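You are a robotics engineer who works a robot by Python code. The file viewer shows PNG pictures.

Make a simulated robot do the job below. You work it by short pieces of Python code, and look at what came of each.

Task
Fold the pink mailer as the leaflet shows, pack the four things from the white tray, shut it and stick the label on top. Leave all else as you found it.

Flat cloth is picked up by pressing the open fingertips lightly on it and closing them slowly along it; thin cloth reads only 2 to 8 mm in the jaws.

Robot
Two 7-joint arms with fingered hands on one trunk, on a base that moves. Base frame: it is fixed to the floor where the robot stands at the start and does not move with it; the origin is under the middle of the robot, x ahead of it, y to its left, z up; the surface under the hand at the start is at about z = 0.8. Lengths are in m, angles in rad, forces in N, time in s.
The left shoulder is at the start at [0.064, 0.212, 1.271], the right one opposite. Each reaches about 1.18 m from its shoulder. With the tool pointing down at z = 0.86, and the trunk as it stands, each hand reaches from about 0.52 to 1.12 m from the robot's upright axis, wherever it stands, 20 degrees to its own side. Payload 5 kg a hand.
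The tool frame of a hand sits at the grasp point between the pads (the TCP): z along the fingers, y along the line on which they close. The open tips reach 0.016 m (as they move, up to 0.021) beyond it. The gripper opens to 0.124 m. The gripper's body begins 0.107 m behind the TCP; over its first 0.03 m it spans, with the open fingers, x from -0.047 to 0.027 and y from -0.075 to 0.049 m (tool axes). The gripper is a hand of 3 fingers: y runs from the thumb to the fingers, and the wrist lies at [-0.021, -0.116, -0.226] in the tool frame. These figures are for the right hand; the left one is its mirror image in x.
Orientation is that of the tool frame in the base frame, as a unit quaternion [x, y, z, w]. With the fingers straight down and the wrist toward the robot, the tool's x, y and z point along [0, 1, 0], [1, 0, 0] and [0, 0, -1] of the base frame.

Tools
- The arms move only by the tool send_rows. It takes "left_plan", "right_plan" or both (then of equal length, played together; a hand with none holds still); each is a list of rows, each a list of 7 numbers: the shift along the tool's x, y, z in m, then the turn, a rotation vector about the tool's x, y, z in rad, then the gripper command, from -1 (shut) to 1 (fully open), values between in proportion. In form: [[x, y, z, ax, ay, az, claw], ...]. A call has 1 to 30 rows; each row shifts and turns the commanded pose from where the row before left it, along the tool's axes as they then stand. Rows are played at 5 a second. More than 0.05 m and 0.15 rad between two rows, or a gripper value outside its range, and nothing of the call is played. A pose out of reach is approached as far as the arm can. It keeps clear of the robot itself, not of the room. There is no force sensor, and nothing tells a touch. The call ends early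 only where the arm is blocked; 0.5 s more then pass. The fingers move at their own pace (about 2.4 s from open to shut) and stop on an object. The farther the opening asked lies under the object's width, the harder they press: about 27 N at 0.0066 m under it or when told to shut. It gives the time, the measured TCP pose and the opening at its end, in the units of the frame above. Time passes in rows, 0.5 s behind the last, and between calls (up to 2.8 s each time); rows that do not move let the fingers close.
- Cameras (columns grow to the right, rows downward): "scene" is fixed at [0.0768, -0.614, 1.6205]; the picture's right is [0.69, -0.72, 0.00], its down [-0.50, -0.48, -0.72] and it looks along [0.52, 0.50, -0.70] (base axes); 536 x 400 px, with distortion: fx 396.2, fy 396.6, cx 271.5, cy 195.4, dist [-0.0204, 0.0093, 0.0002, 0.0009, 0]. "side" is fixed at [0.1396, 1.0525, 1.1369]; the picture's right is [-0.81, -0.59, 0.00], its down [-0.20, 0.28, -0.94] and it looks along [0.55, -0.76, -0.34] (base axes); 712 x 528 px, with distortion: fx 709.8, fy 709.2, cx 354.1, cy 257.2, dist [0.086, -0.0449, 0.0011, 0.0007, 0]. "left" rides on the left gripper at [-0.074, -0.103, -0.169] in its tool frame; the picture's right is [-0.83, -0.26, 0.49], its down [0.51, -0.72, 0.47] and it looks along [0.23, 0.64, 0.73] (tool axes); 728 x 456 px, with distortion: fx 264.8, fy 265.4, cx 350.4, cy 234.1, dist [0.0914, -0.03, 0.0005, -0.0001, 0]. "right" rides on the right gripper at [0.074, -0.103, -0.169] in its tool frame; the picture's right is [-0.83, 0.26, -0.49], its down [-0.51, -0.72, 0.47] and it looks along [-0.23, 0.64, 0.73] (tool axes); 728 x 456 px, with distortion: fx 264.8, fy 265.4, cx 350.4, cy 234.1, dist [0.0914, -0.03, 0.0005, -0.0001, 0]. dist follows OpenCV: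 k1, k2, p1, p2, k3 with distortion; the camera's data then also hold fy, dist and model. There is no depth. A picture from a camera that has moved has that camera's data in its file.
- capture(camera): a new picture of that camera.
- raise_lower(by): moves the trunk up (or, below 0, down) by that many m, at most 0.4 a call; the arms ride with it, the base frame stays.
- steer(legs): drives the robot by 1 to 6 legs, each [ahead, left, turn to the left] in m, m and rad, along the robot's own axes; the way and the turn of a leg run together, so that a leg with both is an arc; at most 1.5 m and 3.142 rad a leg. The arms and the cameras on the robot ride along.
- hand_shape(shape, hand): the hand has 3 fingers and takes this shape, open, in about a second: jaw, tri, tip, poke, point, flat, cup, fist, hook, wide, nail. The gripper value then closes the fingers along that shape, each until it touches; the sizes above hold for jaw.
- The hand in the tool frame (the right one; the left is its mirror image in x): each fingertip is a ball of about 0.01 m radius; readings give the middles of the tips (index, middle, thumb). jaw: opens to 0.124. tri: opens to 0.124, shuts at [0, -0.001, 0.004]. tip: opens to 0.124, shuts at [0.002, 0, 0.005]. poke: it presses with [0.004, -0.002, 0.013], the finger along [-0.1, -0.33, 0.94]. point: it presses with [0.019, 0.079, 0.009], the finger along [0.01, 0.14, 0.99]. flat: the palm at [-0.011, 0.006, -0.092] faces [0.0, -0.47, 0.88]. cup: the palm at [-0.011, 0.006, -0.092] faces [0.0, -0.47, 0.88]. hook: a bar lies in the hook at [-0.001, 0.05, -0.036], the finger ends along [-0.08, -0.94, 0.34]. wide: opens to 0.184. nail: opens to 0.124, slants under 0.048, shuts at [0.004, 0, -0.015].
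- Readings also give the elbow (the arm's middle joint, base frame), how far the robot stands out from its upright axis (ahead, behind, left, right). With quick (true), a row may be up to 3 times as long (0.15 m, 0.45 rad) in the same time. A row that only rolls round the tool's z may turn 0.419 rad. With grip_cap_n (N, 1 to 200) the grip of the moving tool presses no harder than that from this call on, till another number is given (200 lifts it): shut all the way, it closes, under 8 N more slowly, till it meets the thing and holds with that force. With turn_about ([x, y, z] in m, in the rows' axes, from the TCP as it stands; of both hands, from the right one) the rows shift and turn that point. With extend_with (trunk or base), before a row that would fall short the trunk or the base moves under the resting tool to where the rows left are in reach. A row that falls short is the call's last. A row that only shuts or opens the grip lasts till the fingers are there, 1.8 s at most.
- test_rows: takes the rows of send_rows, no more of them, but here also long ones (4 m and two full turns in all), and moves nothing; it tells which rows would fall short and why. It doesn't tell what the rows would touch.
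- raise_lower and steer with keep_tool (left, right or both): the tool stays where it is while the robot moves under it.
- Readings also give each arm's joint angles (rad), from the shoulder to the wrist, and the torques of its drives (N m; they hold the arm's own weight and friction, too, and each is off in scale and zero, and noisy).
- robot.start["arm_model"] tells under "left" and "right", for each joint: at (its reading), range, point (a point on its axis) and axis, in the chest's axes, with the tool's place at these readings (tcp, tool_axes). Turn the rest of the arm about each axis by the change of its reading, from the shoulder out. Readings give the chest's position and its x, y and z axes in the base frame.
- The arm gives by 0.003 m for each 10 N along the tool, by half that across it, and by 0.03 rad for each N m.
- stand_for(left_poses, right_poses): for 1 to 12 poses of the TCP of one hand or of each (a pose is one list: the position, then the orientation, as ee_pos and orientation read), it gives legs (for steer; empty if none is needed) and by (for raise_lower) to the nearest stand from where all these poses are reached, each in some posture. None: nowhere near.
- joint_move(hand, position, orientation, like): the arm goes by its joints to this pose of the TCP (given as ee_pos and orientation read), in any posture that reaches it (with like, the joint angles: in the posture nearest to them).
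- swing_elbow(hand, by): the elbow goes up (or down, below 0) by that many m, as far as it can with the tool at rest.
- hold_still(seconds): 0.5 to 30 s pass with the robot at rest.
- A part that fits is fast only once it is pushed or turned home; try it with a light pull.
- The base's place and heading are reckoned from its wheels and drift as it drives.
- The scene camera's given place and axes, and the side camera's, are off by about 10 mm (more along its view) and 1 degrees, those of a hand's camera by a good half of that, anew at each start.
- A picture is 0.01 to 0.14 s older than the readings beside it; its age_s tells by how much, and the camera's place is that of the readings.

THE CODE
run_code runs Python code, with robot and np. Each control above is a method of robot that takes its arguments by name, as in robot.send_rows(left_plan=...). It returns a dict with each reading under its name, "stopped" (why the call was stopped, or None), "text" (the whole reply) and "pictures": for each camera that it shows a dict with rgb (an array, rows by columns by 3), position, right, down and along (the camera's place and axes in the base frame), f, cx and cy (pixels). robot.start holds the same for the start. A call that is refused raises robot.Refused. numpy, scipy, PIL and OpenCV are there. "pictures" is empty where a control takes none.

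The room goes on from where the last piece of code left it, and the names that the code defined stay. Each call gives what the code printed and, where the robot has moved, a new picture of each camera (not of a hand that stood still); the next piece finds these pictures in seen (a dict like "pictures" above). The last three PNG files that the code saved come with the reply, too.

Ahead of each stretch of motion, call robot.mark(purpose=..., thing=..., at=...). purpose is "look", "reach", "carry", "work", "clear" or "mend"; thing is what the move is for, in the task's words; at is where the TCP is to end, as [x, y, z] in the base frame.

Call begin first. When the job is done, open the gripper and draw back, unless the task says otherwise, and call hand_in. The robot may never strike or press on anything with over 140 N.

Request:
begin()

```text
The code runs in /workdir/runs/start0.
time: 0.0
left_ee_pos: [0.4911, 0.7121, 0.9981]
left_orientation: [0.707, 0.707, 0.0, 0.001]
left_grip_width: 0.1239
left_shape: jaw
left_fingertips: [[-0.0088, 0.0713, 0.0041], [0.0158, 0.0706, 0.0053], [0.0002, -0.0713, 0.0021]]
left_joint angles: [0.122, 0.925, 0.846, 1.857, 1.169, -1.489, -0.208]
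left_joint torques: [9.76, 41.1, 13.92, 8.0, 0.64, 1.45, 0.02]
left_elbow: [0.0044, 0.6089, 1.0102]
right_ee_pos: [0.6362, 0.0817, 0.9836]
right_orientation: [0.707, 0.707, 0.0, 0.0]
right_grip_width: 0.1239
right_shape: jaw
right_fingertips: [[0.009, 0.0707, 0.004], [-0.0154, 0.0726, 0.0047], [0.0005, -0.0723, 0.0019]]
right_joint angles: [1.079, 0.087, -0.744, 2.063, 0.077, -2.007, 0.777]
right_joint torques: [31.45, -11.42, 3.89, 10.13, -0.68, 1.46, -0.36]
right_elbow: [0.3779, -0.2293, 0.9068]
trunk travel left (down, up): [-0.463, 0.101]
robot x, y, heading: [0.0008, -0.0013, 0.001]
stands out: [0.733, 0.26, 0.791, 0.319]
chest position: [0.0454, -0.0005, 1.2795]
chest axes: [[0.9108, 0.0, -0.4128], [0.0, 1.0, 0.0], [0.4128, 0.0, 0.9108]]
at 0 s; pictures: scene, right, left, side
```

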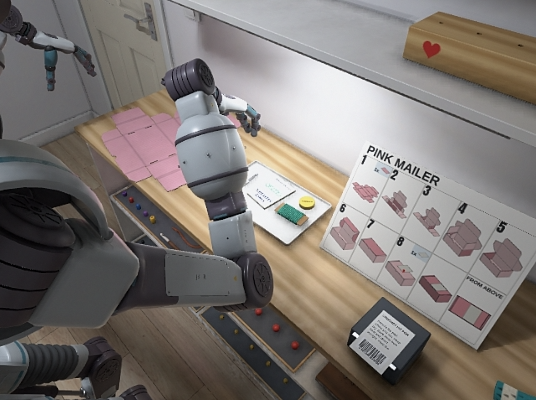

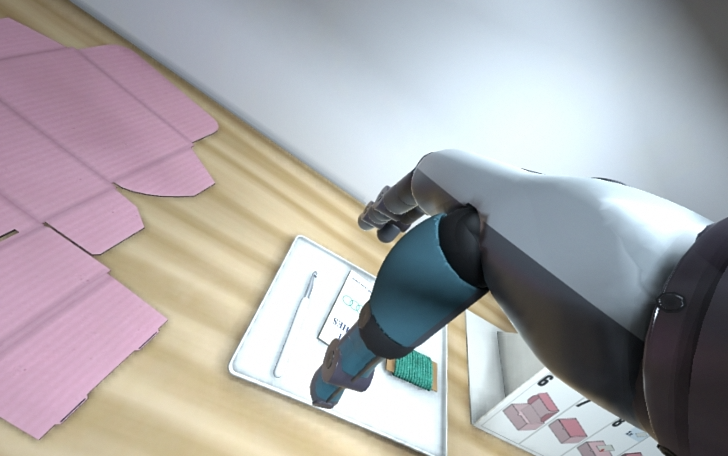

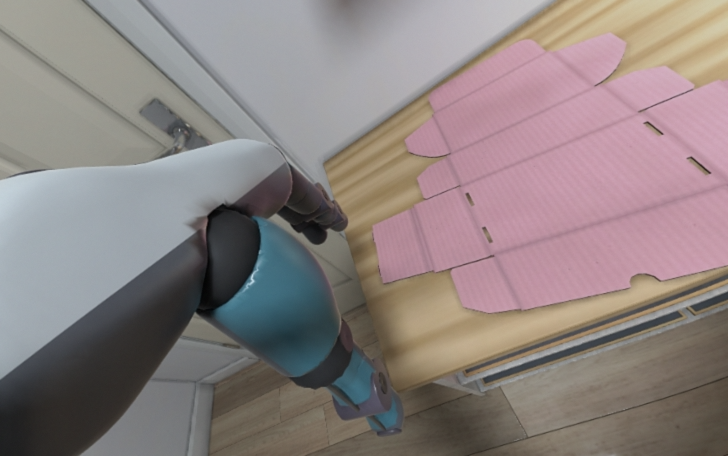

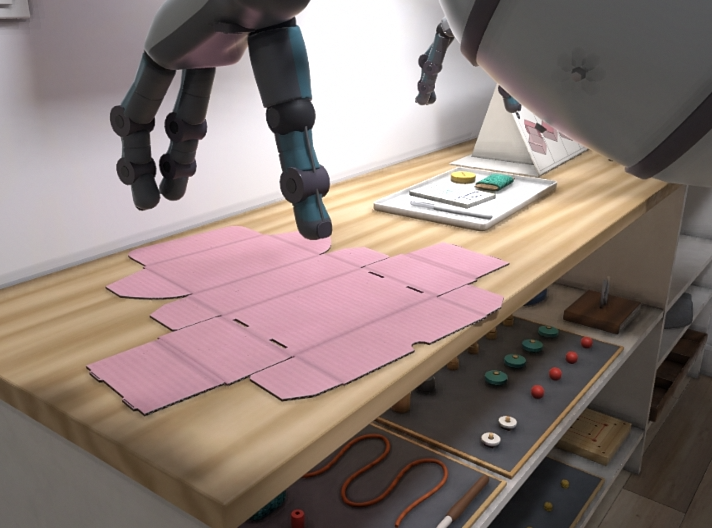

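```python
from PIL import Image
import cv2, json
S=robot.start
print(S.keys())
for k,v in S['pictures'].items():
    print(k,{a:(b if a!='rgb' else b.shape) for a,b in v.items()})
print(json.dumps(S['arm_model'],default=str))
def up(img,box,s,name):
    x0,y0,x1,y1=box
    im=cv2.resize(img[y0:y1,x0:x1],None,fx=s,fy=s,interpolation=cv2.INTER_CUBIC)
    Image.fromarray(im).save(name)
up(S['pictures']['scene']['rgb'],(310,130,536,360),5,'leaf.png')
up(S['pictures']['scene']['rgb'],(220,140,350,260),7,'tray.png')
up(S['pictures']['scene']['rgb'],(330,280,450,400),7,'label.png')
```

```text
dict_keys(['stopped', 'text', 'time', 'left_ee_pos', 'left_orientation', 'left_grip_width', 'left_shape', 'left_fingertips', 'left_joint angles', 'left_joint torques', 'left_elbow', 'right_ee_pos', 'right_orientation', 'right_grip_width', 'right_shape', 'right_fingertips', 'right_joint angles', 'right_joint torques', 'right_elbow', 'trunk travel left (down, up)', 'robot x, y, heading', 'stands out', 'chest position', 'chest axes', 'pictures', 'arm_model'])
scene {'position': array([ 0.0768, -0.614 ,  1.6205]), 'right': array([ 0.6903, -0.7235,  0.    ]), 'down': array([-0.5033, -0.4802, -0.7184]), 'along': array([ 0.5197,  0.4959, -0.6956]), 'f': 396.2, 'cx': 271.5, 'cy': 195.4, 'fy': 396.6, 'dist': array([-0.0204,  0.0093,  0.0002,  0.0009,  0.    ]), 'model': 'radial', 'age_s': 0.117, 'rgb': (400, 536, 3)}
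right {'position': array([0.533 , 0.1547, 1.1526]), 'right': array([ 0.2625, -0.8296,  0.4928]), 'down': array([-0.721 , -0.5081, -0.4712]), 'along': array([ 0.6413, -0.2316, -0.7314]), 'f': 264.8, 'cx': 350.4, 'cy': 234.1, 'fy': 265.4, 'dist': array([ 0.0914, -0.03  ,  0.0005, -0.0001,  0.    ]), 'model': 'radial', 'age_s': 0.102, 'rgb': (456, 728, 3)}
left {'position': array([0.3877, 0.6385, 1.1671]), 'right': array([-0.262 , -0.8313, -0.4902]), 'down': array([-0.7222,  0.5058, -0.4716]), 'along': array([ 0.6401,  0.2305, -0.7329]), 'f': 264.8, 'cx': 350.4, 'cy': 234.1, 'fy': 265.4, 'dist': array([ 0.0914, -0.03  ,  0.0005, -0.0001,  0.    ]), 'model': 'radial', 'age_s': 0.113, 'rgb': (456, 728, 3)}
side {'position': array([0.1396, 1.0525, 1.1369]), 'right': array([-0.8102, -0.5861,  0.    ]), 'down': array([-0.1999,  0.2763, -0.94  ]), 'along': array([ 0.551 , -0.7617, -0.3411]), 'f': 709.8, 'cx': 354.1, 'cy': 257.2, 'fy': 709.2, 'dist': array([ 0.086 , -0.0449,  0.0011,  0.0007,  0.    ]), 'model': 'radial', 'age_s': 0.121, 'rgb': (528, 712, 3)}
{"left": {"at": [0.12252, 0.92555, 0.84631, 1.85755, 1.1685, -1.48807, -0.20752], "range": [[-1.15192, 2.96706], [-0.40143, 2.56563], [-2.56563, 2.56563], [0.03491, 2.51327], [-2.86234, 2.86234], [-2.00713, 2.00713], [-3.00197, 3.00197]], "point": [[0.02, 0.128, 0.0], [0.02, 0.2117, 0.0], [0.0305, 0.3264, -0.0857], [0.0762, 0.6101, -0.2613], [0.1609, 0.6713, -0.1597], [0.3231, 0.7332, 0.0854], [0.3713, 0.7332, 0.059]], "axis": [[0.0, -1.0, 0.0], [0.9925, 0.0, 0.1223], [-0.0736, -0.7989, 0.5969], [0.808, -0.3986, -0.4339], [-0.5399, -0.206, -0.8161], [0.0992, -0.9784, 0.1814], [-0.8776, -0.0002, 0.4794]], "slides": [false, false, false, false, false, false, false], "tcp": [0.5216, 0.7118, -0.0723], "tool_axes": [[-0.0005, 1.0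, -0.0006], [0.911, 0.0007, 0.4124], [0.4124, -0.0003, -0.911]]}, "right": {"at": [1.07914, 0.08779, -0.74299, 2.06228, 0.07749, -2.00748, 0.7772], "range": [[-1.15192, 2.96706], [-0.40143, 2.56563], [-2.56563, 2.56563], [0.03491, 2.51327], [-2.86234, 2.86234], [-2.00713, 2.00713], [-3.00197, 3.00197]], "point": [[0.02, -0.1279, 0.0], [0.02, -0.2117, 0.0], [0.146, -0.2243, -0.0675], [0.4545, -0.2295, -0.2027], [0.4803, -0.1311, -0.0983], [0.4618, 0.0598, 0.1329], [0.51, 0.0598, 0.1065]], "axis": [[0.0, -1.0, 0.0], [-0.472, 0.0, -0.8816], [0.8782, -0.0877, -0.4702], [0.2624, -0.7336, 0.6269], [-0.0618, 0.6355, 0.7696], [0.3361, -0.7128, 0.6156], [0.8777, 0.0, -0.4792]], "slides": [false, false, false, false, false, false, false], "tcp": [0.6603, 0.0811, -0.0248], "tool_axes": [[-0.0001, 1.0, -0.0001], [0.9109, 0.0001, 0.4126], [0.4126, -0.0001, -0.9109]]}}
at 0 s; pictures: leaf.png, tray.png, label.png
```

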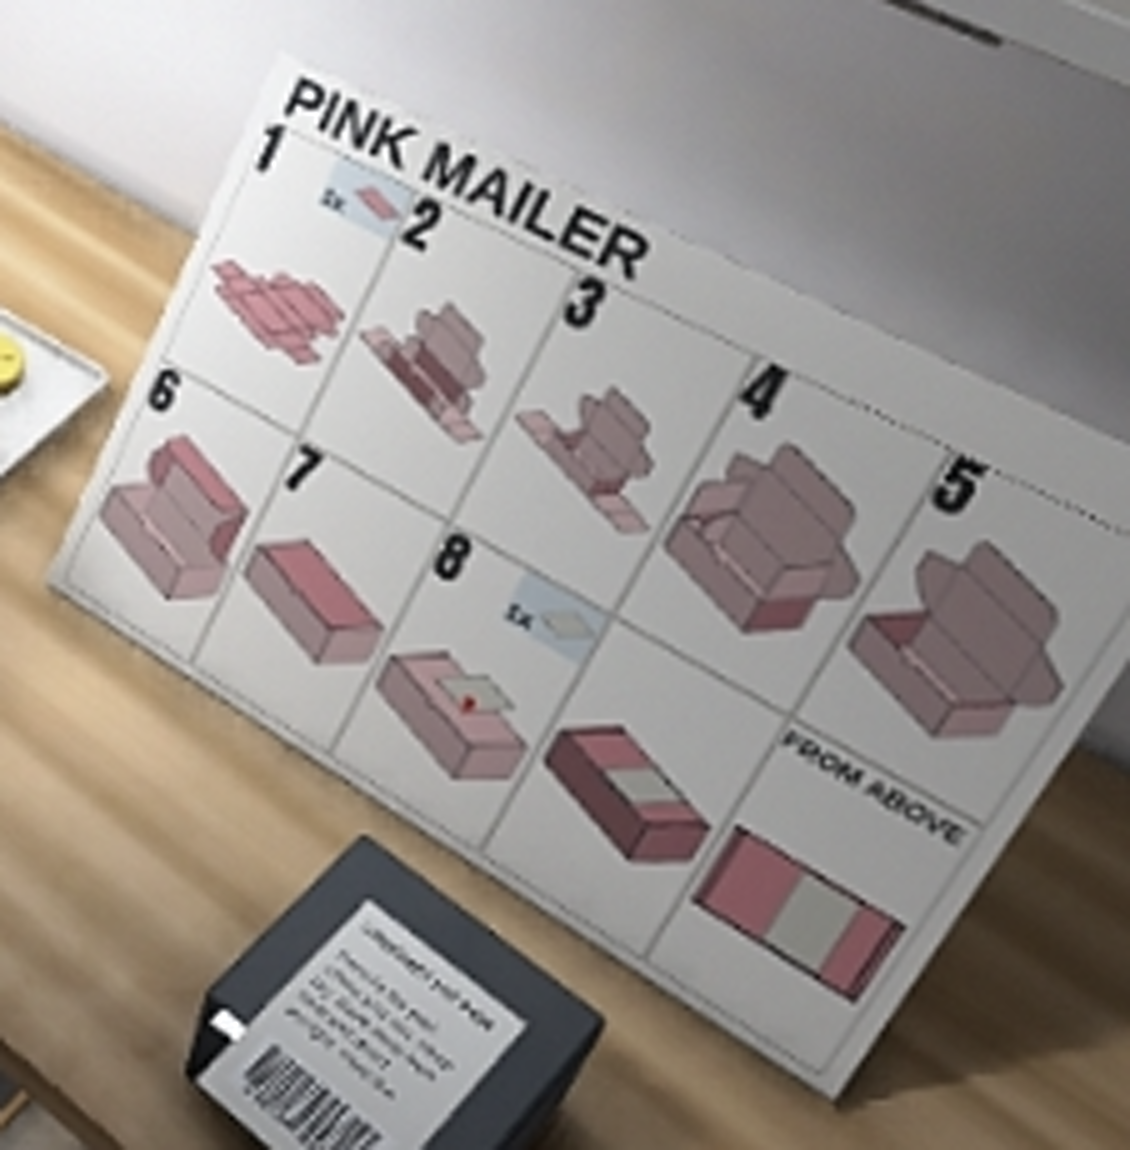

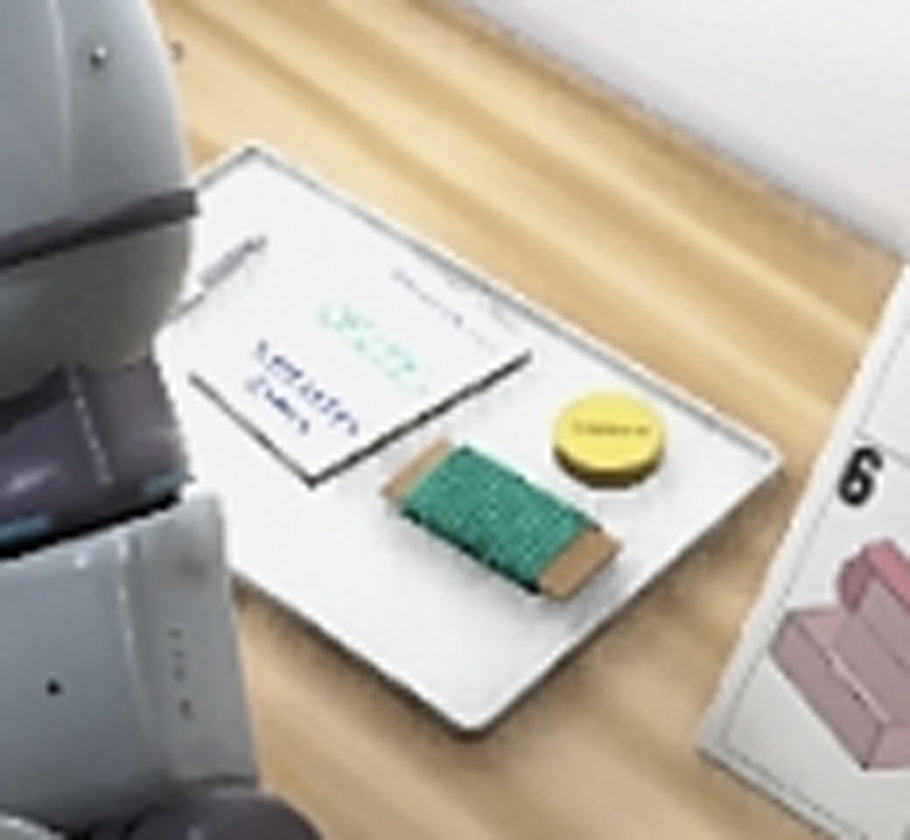

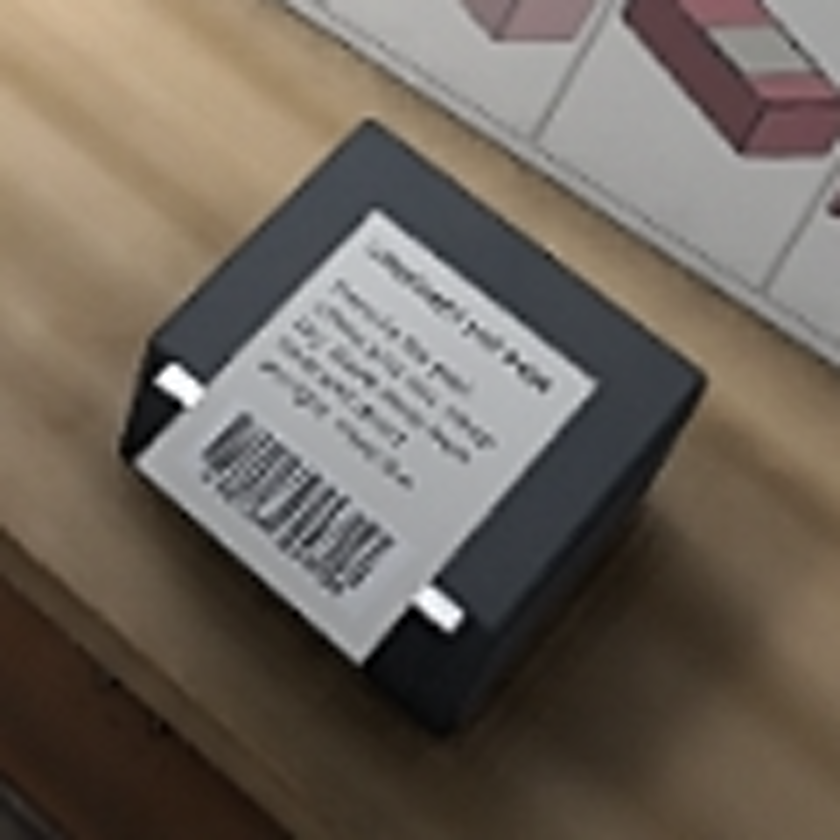

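```python
from scipy.spatial.transform import Rotation as Rot
def K(p): return np.array([[p['f'],0,p['cx']],[0,p['fy'],p['cy']],[0,0,1.]])
def RC(p):
    M=np.array([p['right'],p['down'],p['along']],float)
    u,s,vt=np.linalg.svd(M); return u@vt
def proj(p,X):
    X=np.asarray(X,float).reshape(-1,3)
    c=(X-p['position'])@RC(p).T
    x=c[:,0]/c[:,2]; y=c[:,1]/c[:,2]
    k1,k2,p1,p2,k3=p['dist']
    r2=x*x+y*y
    d=1+k1*r2+k2*r2**2+k3*r2**3
    xd=x*d+2*p1*x*y+p2*(r2+2*x*x); yd=y*d+p1*(r2+2*y*y)+2*p2*x*y
    uv=np.stack([p['f']*xd+p['cx'],p['fy']*yd+p['cy']],1)
    uv[(c[:,2]<0.01)|(r2>3.6)]=-1e4
    return uv
def ray(p,uv):
    uv=np.asarray(uv,float).reshape(-1,1,2)
    n=cv2.undistortPointsIter(uv,K(p),np.array(p['dist'],float),None,None,(3,100,1e-9)).reshape(-1,2)
    d=np.c_[n,np.ones(len(n))]@RC(p)
    return d/np.linalg.norm(d,axis=1)[:,None]
def onz(p,uv,z):
    d=ray(p,uv); t=(z-p['position'][2])/d[:,2]
    return p['position']+d*t[:,None]
def tri(obs):
    A=np.zeros((3,3));b=np.zeros(3)
    for p,uv in obs:
        d=ray(p,uv)[0]; M=np.eye(3)-np.outer(d,d); A+=M; b+=M@p['position']
    X=np.linalg.solve(A,b)
    return X,[float(np.linalg.norm(proj(p,X)[0]-uv)) for p,uv in obs]
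def ortho(p,xr,yr,z,res=0.001,grid=0.05):
    # picture: up = +x, left = +y
    xs=np.arange(xr[1],xr[0],-res); ys=np.arange(yr[1],yr[0],-res)
    Y,X=np.meshgrid(ys,xs)
    uv=proj(p,np.c_[X.ravel(),Y.ravel(),np.full(X.size,z)]).reshape(X.shape+(2,)).astype(np.float32)
    im=cv2.remap(p['rgb'],uv[...,0],uv[...,1],cv2.INTER_CUBIC)
    im=np.ascontiguousarray(im)
    if grid:
        for x in np.arange(np.ceil(xr[0]/grid)*grid,xr[1],grid):
            r=int(round((xr[1]-x)/res)); cv2.line(im,(0,r),(12,r),(255,255,0),1); cv2.putText(im,'%.2f'%x,(14,r+4),0,0.4,(0,0,255),1)
            for y in np.arange(np.ceil(yr[0]/grid)*grid,yr[1],grid):
                c=int(round((yr[1]-y)/res)); cv2.drawMarker(im,(c,r),(0,0,255),0,6,1)
        for y in np.arange(np.ceil(yr[0]/grid)*grid,yr[1],grid):
            c=int(round((yr[1]-y)/res)); cv2.putText(im,'%.2f'%y,(c-15,12),0,0.4,(0,0,255),1)
    return im
def save(im,n): Image.fromarray(im).save(n)
P0=S['pictures']
for k in ['left','right','side']:
    save(ortho(P0[k],(0.38,0.92),(0.1,0.8),0.802,0.0006),'o_%s.png'%k)
```

```text
at 0 s; pictures: o_left.png, o_right.png, o_side.png
```

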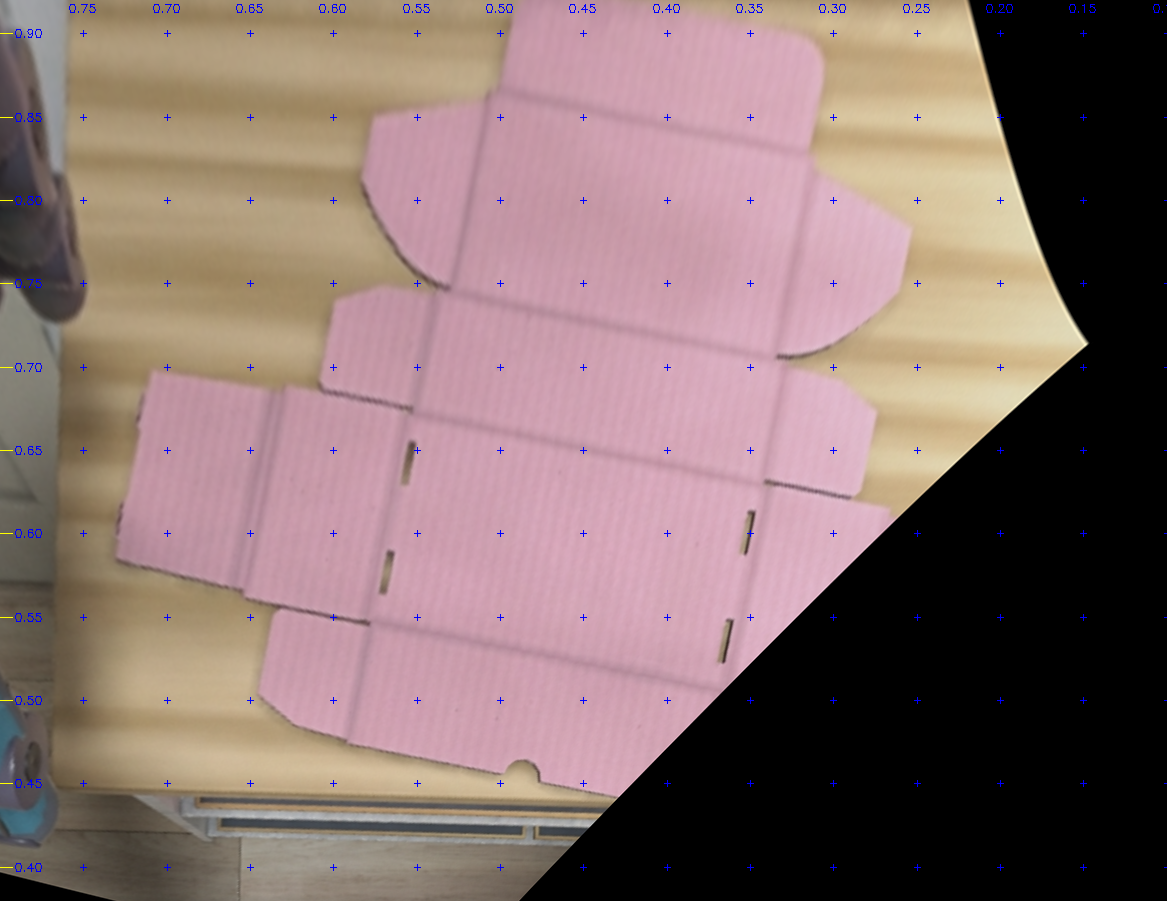

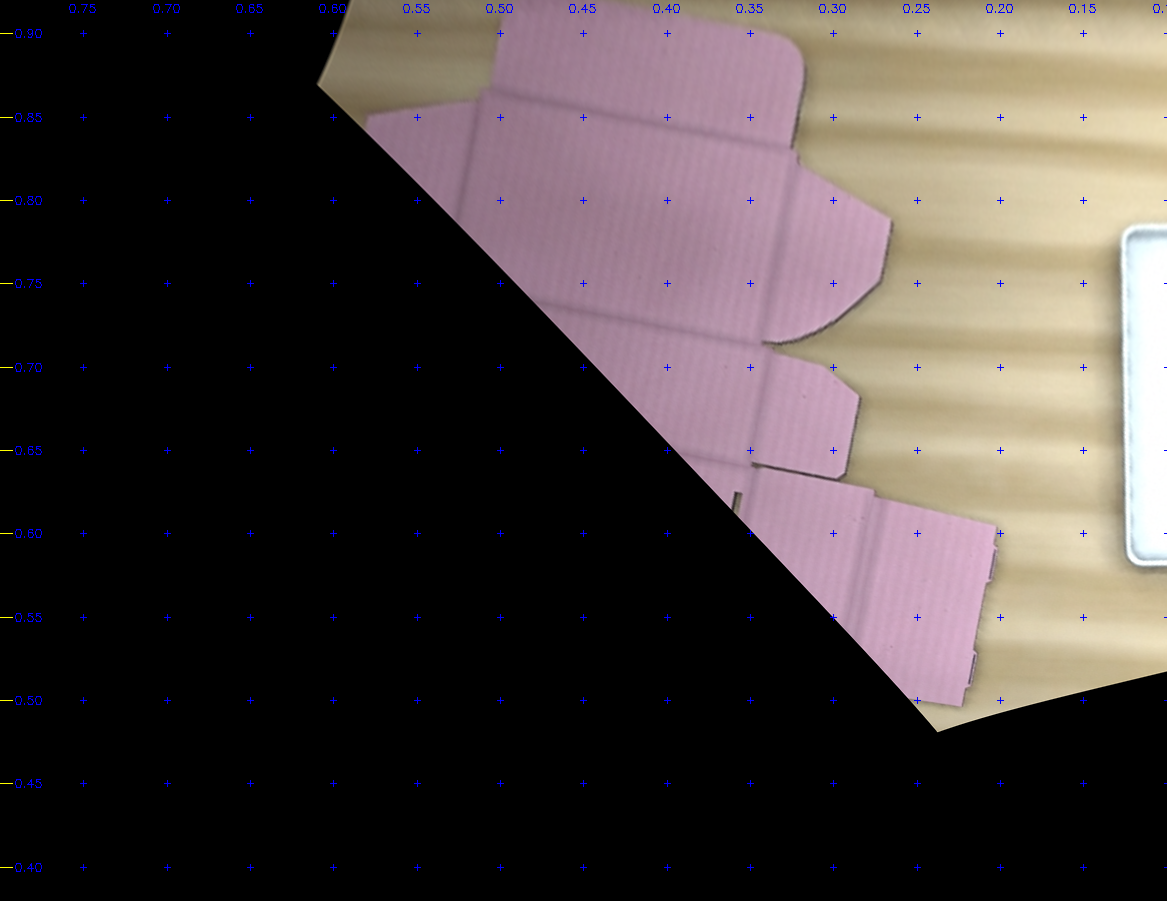

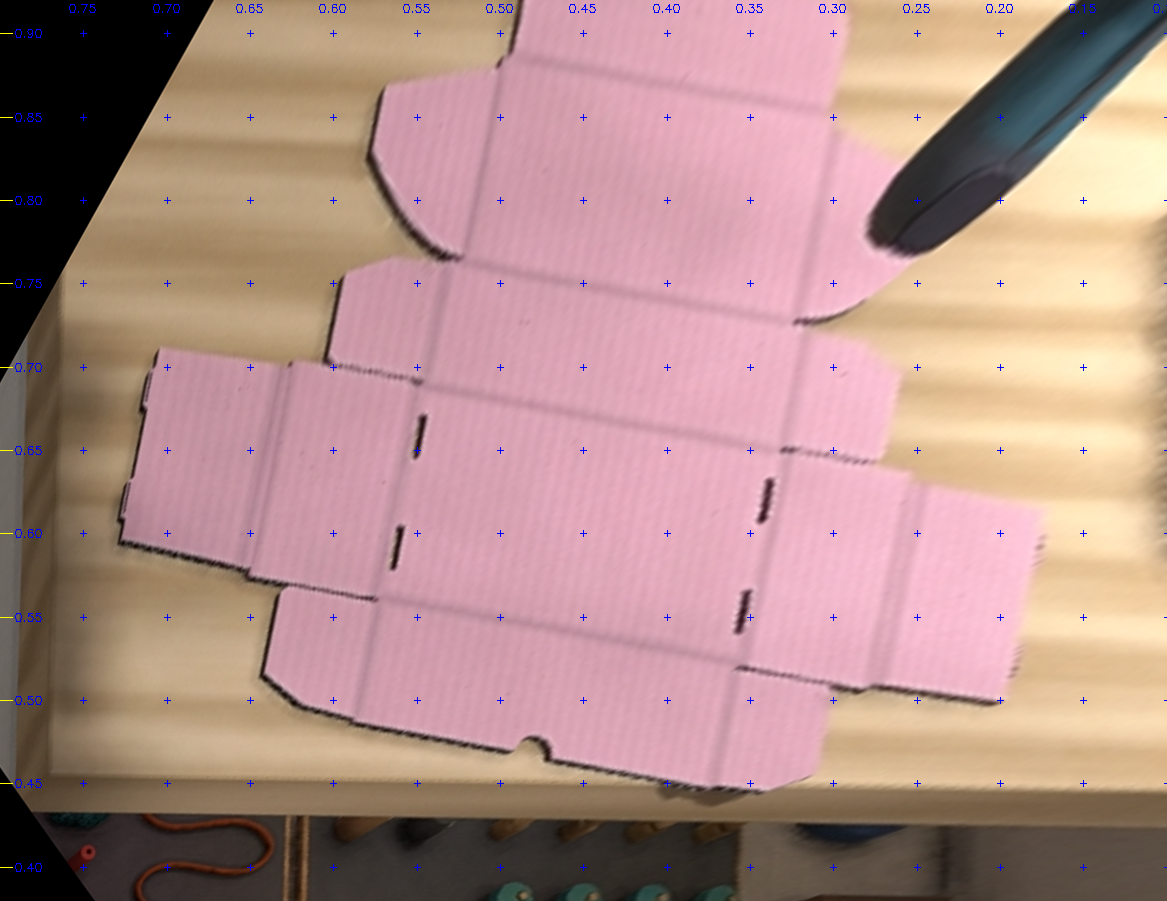

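```python
img=P0['scene']['rgb']
src=np.float32([[310+278/5,130+52/5],[310+1500/5,130+570/5],[310+837/5,130+1105/5],[310+48/5,130+583/5]])
# better: use the grid corners
src=np.float32([[310+280/5,130+125/5],[310+947/5,130+453/5],[310+645/5,130+962/5],[310+68/5,130+583/5]])
dst=np.float32([[50,100],[50+4*290,100],[50+4*290,100+2*400],[50,100+2*400]])
H=cv2.getPerspectiveTransform(src,dst)
# average several captures for less noise
ims=[robot.capture(camera='scene')['pictures']['scene']['rgb'].astype(np.float32) for i in range(6)]
avg=np.mean(ims,0)
w=cv2.warpPerspective(avg,H,(1550,960),flags=cv2.INTER_LANCZOS4)
w=w+0.8*(w-cv2.GaussianBlur(w,(0,0),4))
save(np.clip(w*1.4,0,255).astype(np.uint8),'leaf.png')
up(P0['side']['rgb'],(70,200,530,430),3,'s1.png')
up(P0['side']['rgb'],(360,100,620,250),5,'s2.png')
```

```text
at 0 s; pictures: leaf.png, s1.png, s2.png
```

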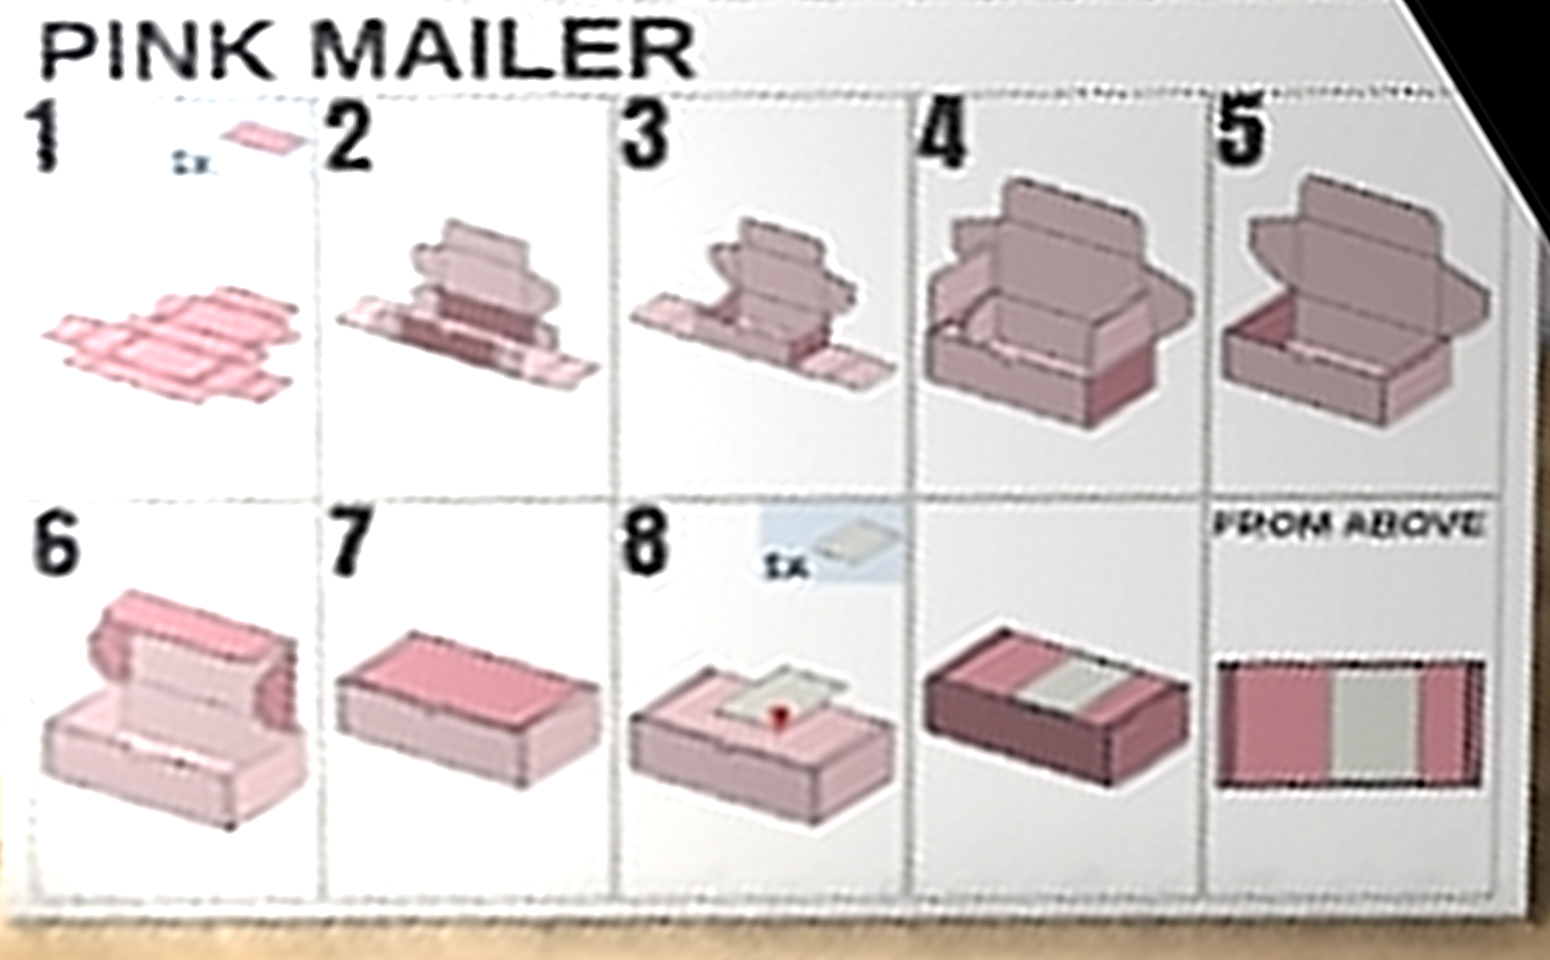

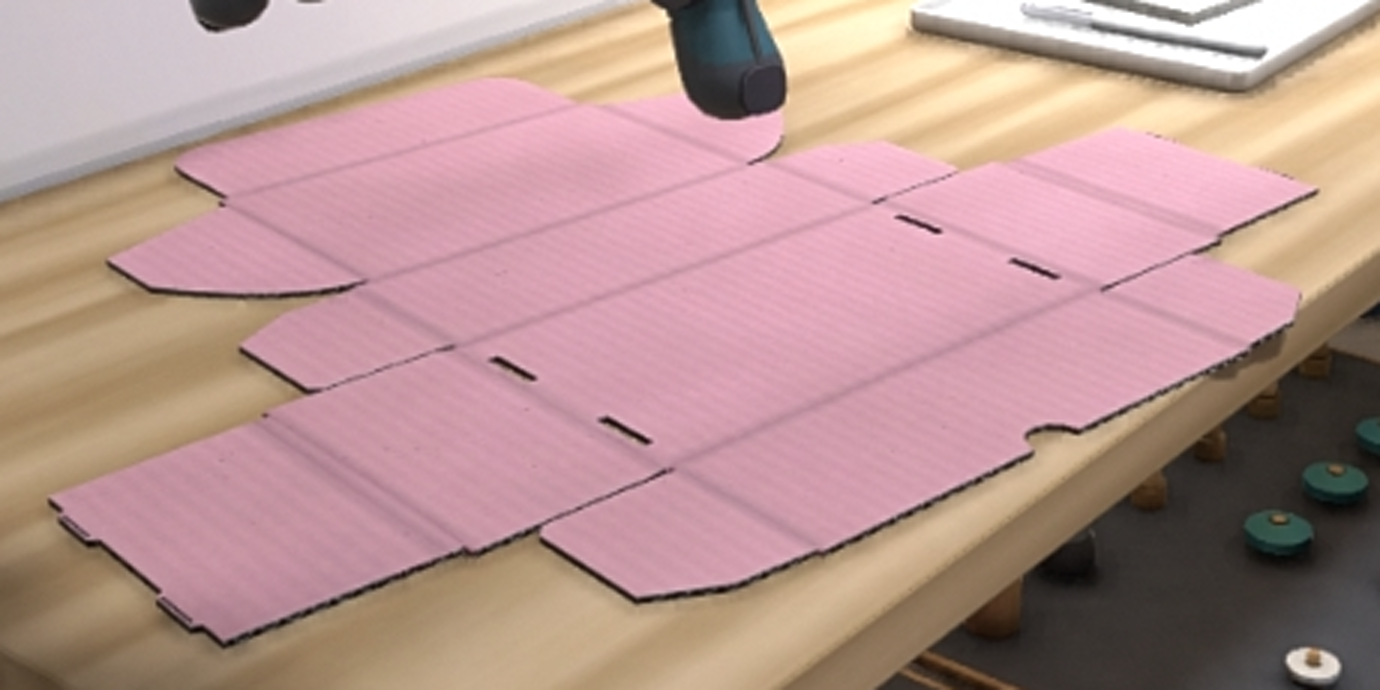

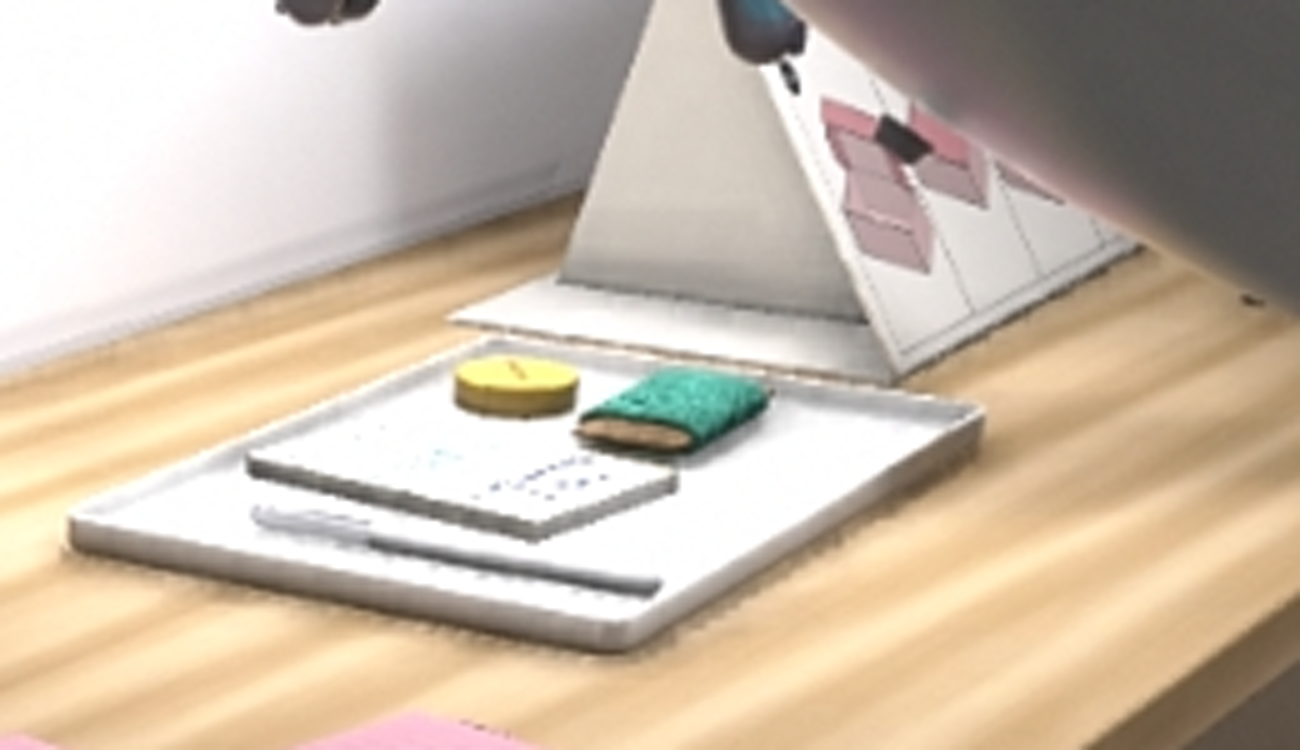

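```python
save(ortho(P0['scene'],(0.35,1.05),(-0.75,0.8),0.802,0.001),'o_scene.png')
im=P0['side']['rgb'].copy()
def TR(r,h): return np.array(r[h+'_ee_pos']),Rot.from_quat(r[h+'_orientation']).as_matrix()
def tips(r,h):
    p,R=TR(r,h); return p+np.array(r[h+'_fingertips'])@R.T
def overlay(p,pts,box,s,name,lines=None,rad=None,gain=1.0):
    x0,y0,x1,y1=box
    im=cv2.resize(p['rgb'][y0:y1,x0:x1],None,fx=s,fy=s,interpolation=cv2.INTER_CUBIC)
    if gain!=1.0: im=np.clip(255*(im/255.)**(1/gain),0,255).astype(np.uint8)
    f=lambda uv: ((uv+0.5-[x0,y0])*s-0.5)
    if pts is not None and len(pts):
        for X,uv in zip(np.reshape(pts,(-1,3)),proj(p,pts)):
            q=f(uv); cv2.drawMarker(im,(int(round(q[0])),int(round(q[1]))),(255,0,0),0,8,1)
            if rad:
                d=(X-p['position'])@RC(p)[2]
                if d>0.01: cv2.circle(im,(int(round(q[0])),int(round(q[1]))),int(rad/d*p['f']*s),(255,255,0),1)
    for L in (lines or []):
        L=np.asarray(L)
        Ld=np.concatenate([np.linspace(L[i],L[i+1],8) for i in range(len(L)-1)])
        uv=proj(p,Ld); ok=uv[:,0]>-5000
        q=f(uv)
        for i in range(len(q)-1):
            if ok[i] and ok[i+1]: cv2.line(im,tuple(int(round(a*16)) for a in q[i]),tuple(int(round(a*16)) for a in q[i+1]),(0,255,0),1,cv2.LINE_AA,4)
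    if name: save(im,name)
    return im
overlay(P0['side'],np.r_[tips(S,'left'),tips(S,'right')],(80,0,560,260),3,'s1.png',rad=0.01,gain=1.6)
a=overlay(P0['left'],tips(S,'left'),(200,120,460,456),3,None,rad=0.01,gain=1.4)
b=overlay(P0['right'],tips(S,'right'),(260,120,520,456),3,None,rad=0.01,gain=1.4)
save(np.hstack([a,b]),'s2.png')
```

```text
at 0 s; pictures: o_scene.png, s1.png, s2.png
```

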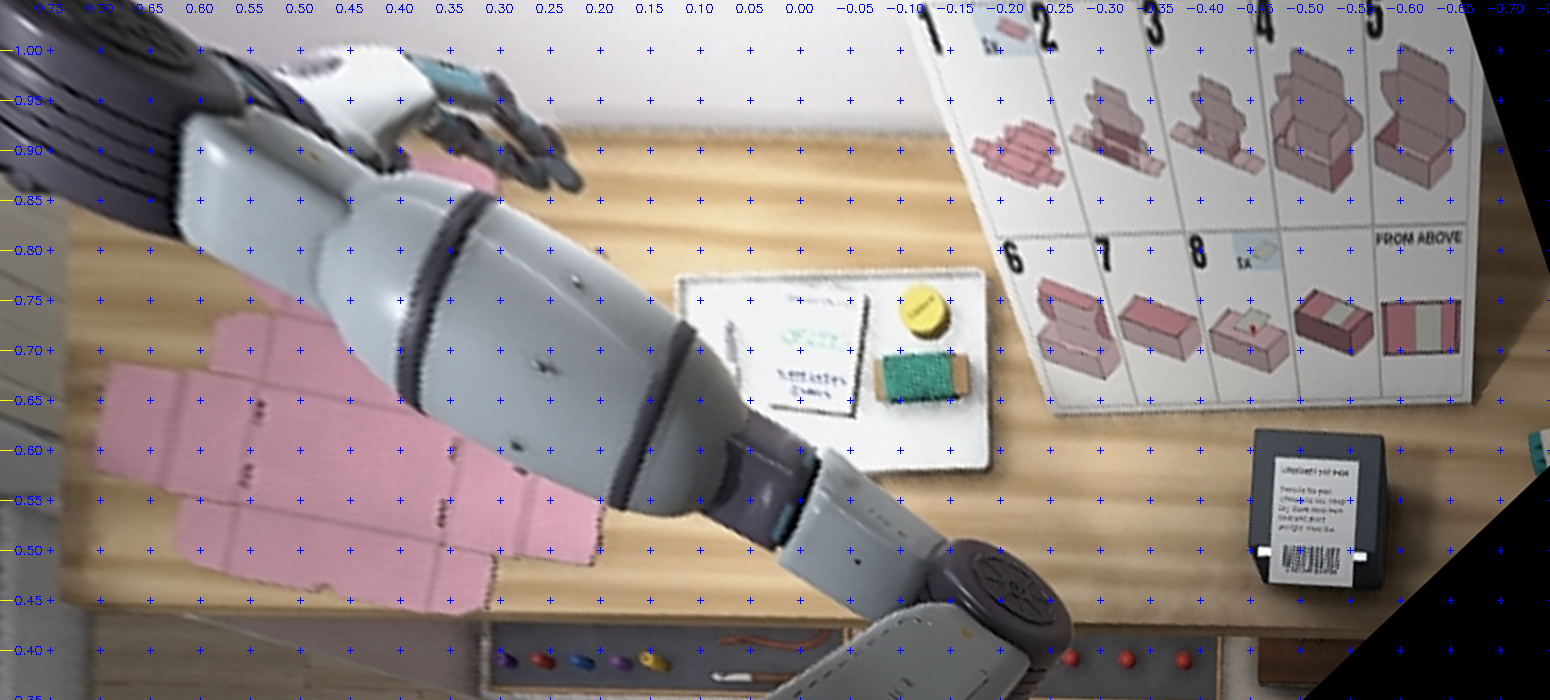

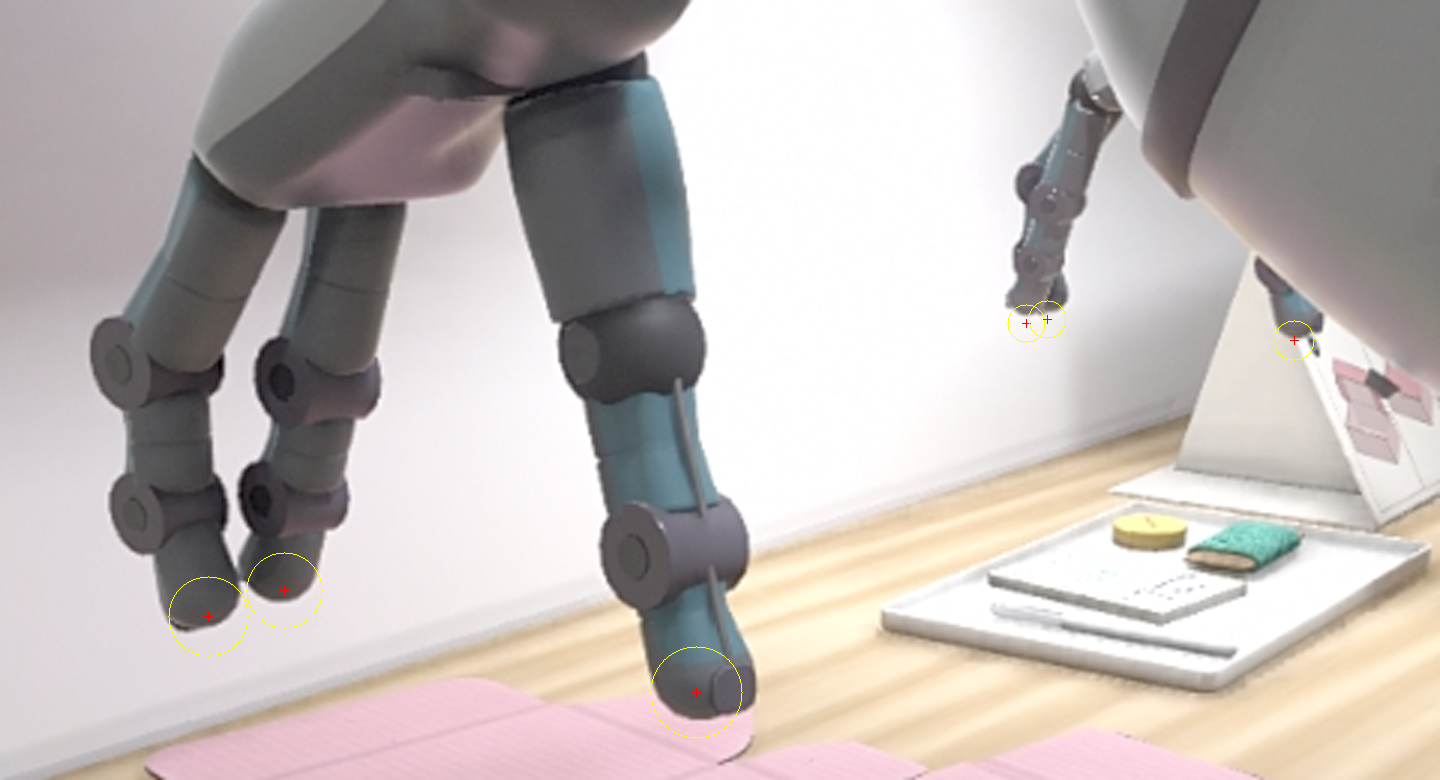

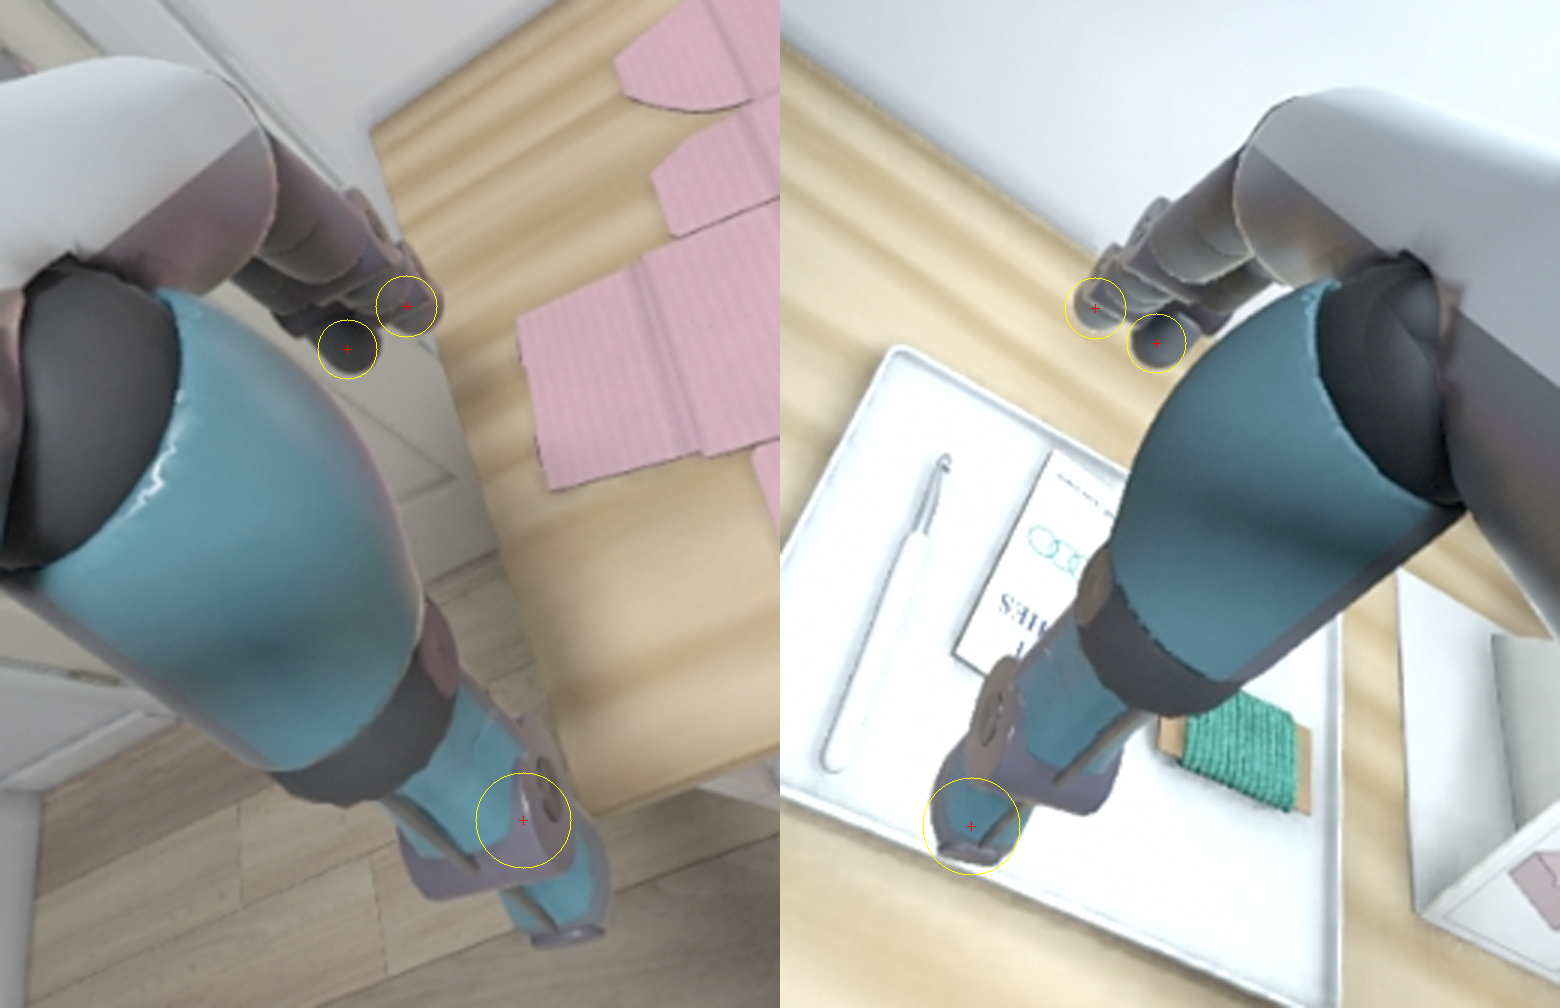

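```python
from scipy.optimize import least_squares
def o2pix(p,c,r,x1=0.92,y1=0.8,res=0.0006,z=0.802):
    return proj(p,[x1-r*res,y1-c*res,z])[0]
obs={'left':dict(A=(152,371),B=(116,559),C=(408,463),D=(387,572),E=(748,532),F=(726,640),G=(522,760),H=(373,115),I=(912,229),J=(363,180),K=(899,293),L=(877,410),M=(335,299),N=(260,692),O=(412,408),P=(370,622),Q=(765,481)),
'right':dict(H=(367,117),I=(891,220),K=(880,281),L=(859,397),Q=(752,464),R=(997,526),S=(961,706)),
'side':dict(A=(161,348),B=(122,539),C=(420,436),D=(398,547),E=(766,500),F=(743,611),G=(533,737),H=(386,87),J=(373,152),L=(903,372),M=(346,274),N=(265,673),O=(422,381),P=(377,598),Q=(781,449),R=(1045,510),S=(1003,700),T=(736,667))}
PX={k:{n:o2pix(P0[k],*v) for n,v in d.items()} for k,d in obs.items()}
PX['scene']={n:o2pix(P0['scene'],*v,x1=1.05,res=0.001) for n,v in dict(A=(110,362),B=(94,470),C=(259,412),D=(247,476),F=(442,514),S=(594,566),M=(216,321)).items()}
# fingertip centres as seen
TIP={'left':[('left',0,(200+411/3,120+305/3)),('left',1,(200+349/3,120+345/3))],
     'right':[('right',0,(260+(1100-780)/3,120+305/3)),('right',1,(260+(1157-780)/3,120+339/3))],
     'side':[('left',1,(80+196/3,590/3)),('left',0,(80+280/3,562/3)),('left',2,(80+699/3,673/3)),('right',0,(80+1025/3,297/3)),('right',1,(80+1050/3,292/3)),('right',2,(80+1297/3,315/3))]}
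CAL={k:np.zeros(6) for k in ['left','right','side','scene']}
def cal(p,k,c=None):
    c=CAL[k] if c is None else c
    R=RC(p); q=dict(p); q['position']=p['position']+R.T@c[:3]
    R2=Rot.from_rotvec(c[3:]).as_matrix().T@R
    q['right'],q['down'],q['along']=R2; return q
names=sorted({n for d in PX.values() for n in d})
cams=['left','right','side','scene']
X0=np.array([np.mean([onz(P0[k],PX[k][n],0.802)[0] for k in PX if n in PX[k]],0)[:2] for n in names])
def res(v):
    c=v[:24].reshape(4,6); z=v[24]; X=np.c_[v[25:].reshape(-1,2),np.full(len(names),z)]
    out=[]
    for i,k in enumerate(cams):
        q=cal(P0[k],k,c[i])
        for n,uv in PX[k].items(): out+=list((proj(q,X[names.index(n)])[0]-uv)/0.7)
        for h,j,uv in TIP.get(k,[]): out+=list((proj(q,tips(S,h)[j])[0]-(np.array(uv)-0.33))/1.5)
        s=0.55 if i<2 else 1
        out+=list(c[i]/(s*np.array([.007,.007,.012,.012,.012,.012])))
    out.append((z-0.802)/0.01)
    return np.array(out)
sol=least_squares(res,np.r_[np.zeros(24),0.802,X0.ravel()],loss='soft_l1')
print(np.round(sol.x[:24].reshape(4,6),4),sol.x[24],np.sqrt(np.mean(sol.fun**2)))
cov=np.linalg.inv(sol.jac.T@sol.jac); print(np.sqrt(np.diag(cov))[24:29])
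for i,k in enumerate(cams): CAL[k]=sol.x[6*i:6*i+6].copy()
XB={n:sol.x[25:].reshape(-1,2)[i] for i,n in enumerate(names)}
print({n:np.round(x,4).tolist() for n,x in XB.items()})
ZT=sol.x[24]
c0=(XB['C']+XB['D']+XB['E']+XB['F'])/4
d=XB['A']+XB['B']-XB['R']-XB['S']; yaw=np.arctan2(d[1],d[0])-np.pi/2
print(c0,np.degrees(yaw))
Rb=Rot.from_euler('z',yaw).as_matrix()[:2,:2]
print({n:np.round((x-c0)@Rb,4).tolist() for n,x in XB.items()})
def orthob(p,pose,xr,yr,z,res=0.0005,grid=0.02):
    xs=np.arange(xr[1],xr[0],-res); ys=np.arange(yr[1],yr[0],-res)
    Y,X=np.meshgrid(ys,xs); c,s=np.cos(pose[2]),np.sin(pose[2])
    uv=proj(p,np.c_[pose[0]+c*X.ravel()-s*Y.ravel(),pose[1]+s*X.ravel()+c*Y.ravel(),np.full(X.size,z)]).reshape(X.shape+(2,)).astype(np.float32)
    im=np.ascontiguousarray(cv2.remap(p['rgb'],uv[...,0],uv[...,1],cv2.INTER_CUBIC))
    if grid:
        for x in np.arange(np.ceil(xr[0]/grid)*grid,xr[1],grid):
            r=int(round((xr[1]-x)/res)); cv2.putText(im,'%.0f'%(x*1000),(2,r+4),0,0.4,(0,0,255),1)
            for y in np.arange(np.ceil(yr[0]/grid)*grid,yr[1],grid):
                cv2.drawMarker(im,(int(round((yr[1]-y)/res)),r),(0,0,255),0,4,1)
        for y in np.arange(np.ceil(yr[0]/grid)*grid,yr[1],grid):
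            cv2.putText(im,'%.0f'%(y*1000),(int(round((yr[1]-y)/res))-12,12),0,0.4,(0,0,255),1)
    return im
pose0=np.r_[c0,yaw]
for k in ['left','side']: save(orthob(cal(P0[k],k),pose0,(-0.16,0.38),(-0.3,0.3),ZT,0.0004),'o_%s.png'%k)
```

```text
[[-0.0028 -0.0011  0.0123 -0.0067  0.003  -0.0042]
 [-0.001   0.0009 -0.0069 -0.0034 -0.002  -0.0033]
 [-0.0013 -0.0009  0.0068 -0.0114  0.0017 -0.0026]
 [-0.0025 -0.0045  0.0018  0.0034 -0.0033  0.0046]] 0.8026339668927877 0.42157746179835776
[0.00116452 0.00180253 0.00134497 0.00141261 0.00121543]
{'A': [0.6959, 0.7114], 'B': [0.5867, 0.7326], 'C': [0.6437, 0.5616], 'D': [0.58, 0.5736], 'E': [0.6048, 0.3622], 'F': [0.5413, 0.3745], 'G': [0.4702, 0.4938], 'H': [0.8435, 0.5833], 'I': [0.7822, 0.2677], 'J': [0.8073, 0.5896], 'K': [0.7454, 0.2745], 'L': [0.676, 0.2873], 'M': [0.7375, 0.6049], 'N': [0.509, 0.6483], 'O': [0.6757, 0.56], 'P': [0.551, 0.5842], 'Q': [0.6352, 0.3521], 'R': [0.5979, 0.2036], 'S': [0.489, 0.2254], 'T': [0.5094, 0.3777]}
[0.59246169 0.46798094] -10.915844681381946
{'A': [0.0555, 0.2586], 'B': [-0.0558, 0.2587], 'C': [0.0326, 0.1016], 'D': [-0.0323, 0.1013], 'E': [0.0322, -0.1016], 'F': [-0.0325, -0.1014], 'G': [-0.1249, 0.0023], 'H': [0.2246, 0.1608], 'I': [0.2242, -0.1607], 'J': [0.1879, 0.1601], 'K': [0.1868, -0.161], 'L': [0.1163, -0.1616], 'M': [0.1165, 0.1619], 'N': [-0.1161, 0.1613], 'O': [0.0643, 0.1062], 'P': [-0.0627, 0.1062], 'Q': [0.0639, -0.1057], 'R': [0.0554, -0.2585], 'S': [-0.0557, -0.2578], 'T': [-0.0645, -0.1043]}
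at 0 s; pictures: o_left.png, o_side.png
```

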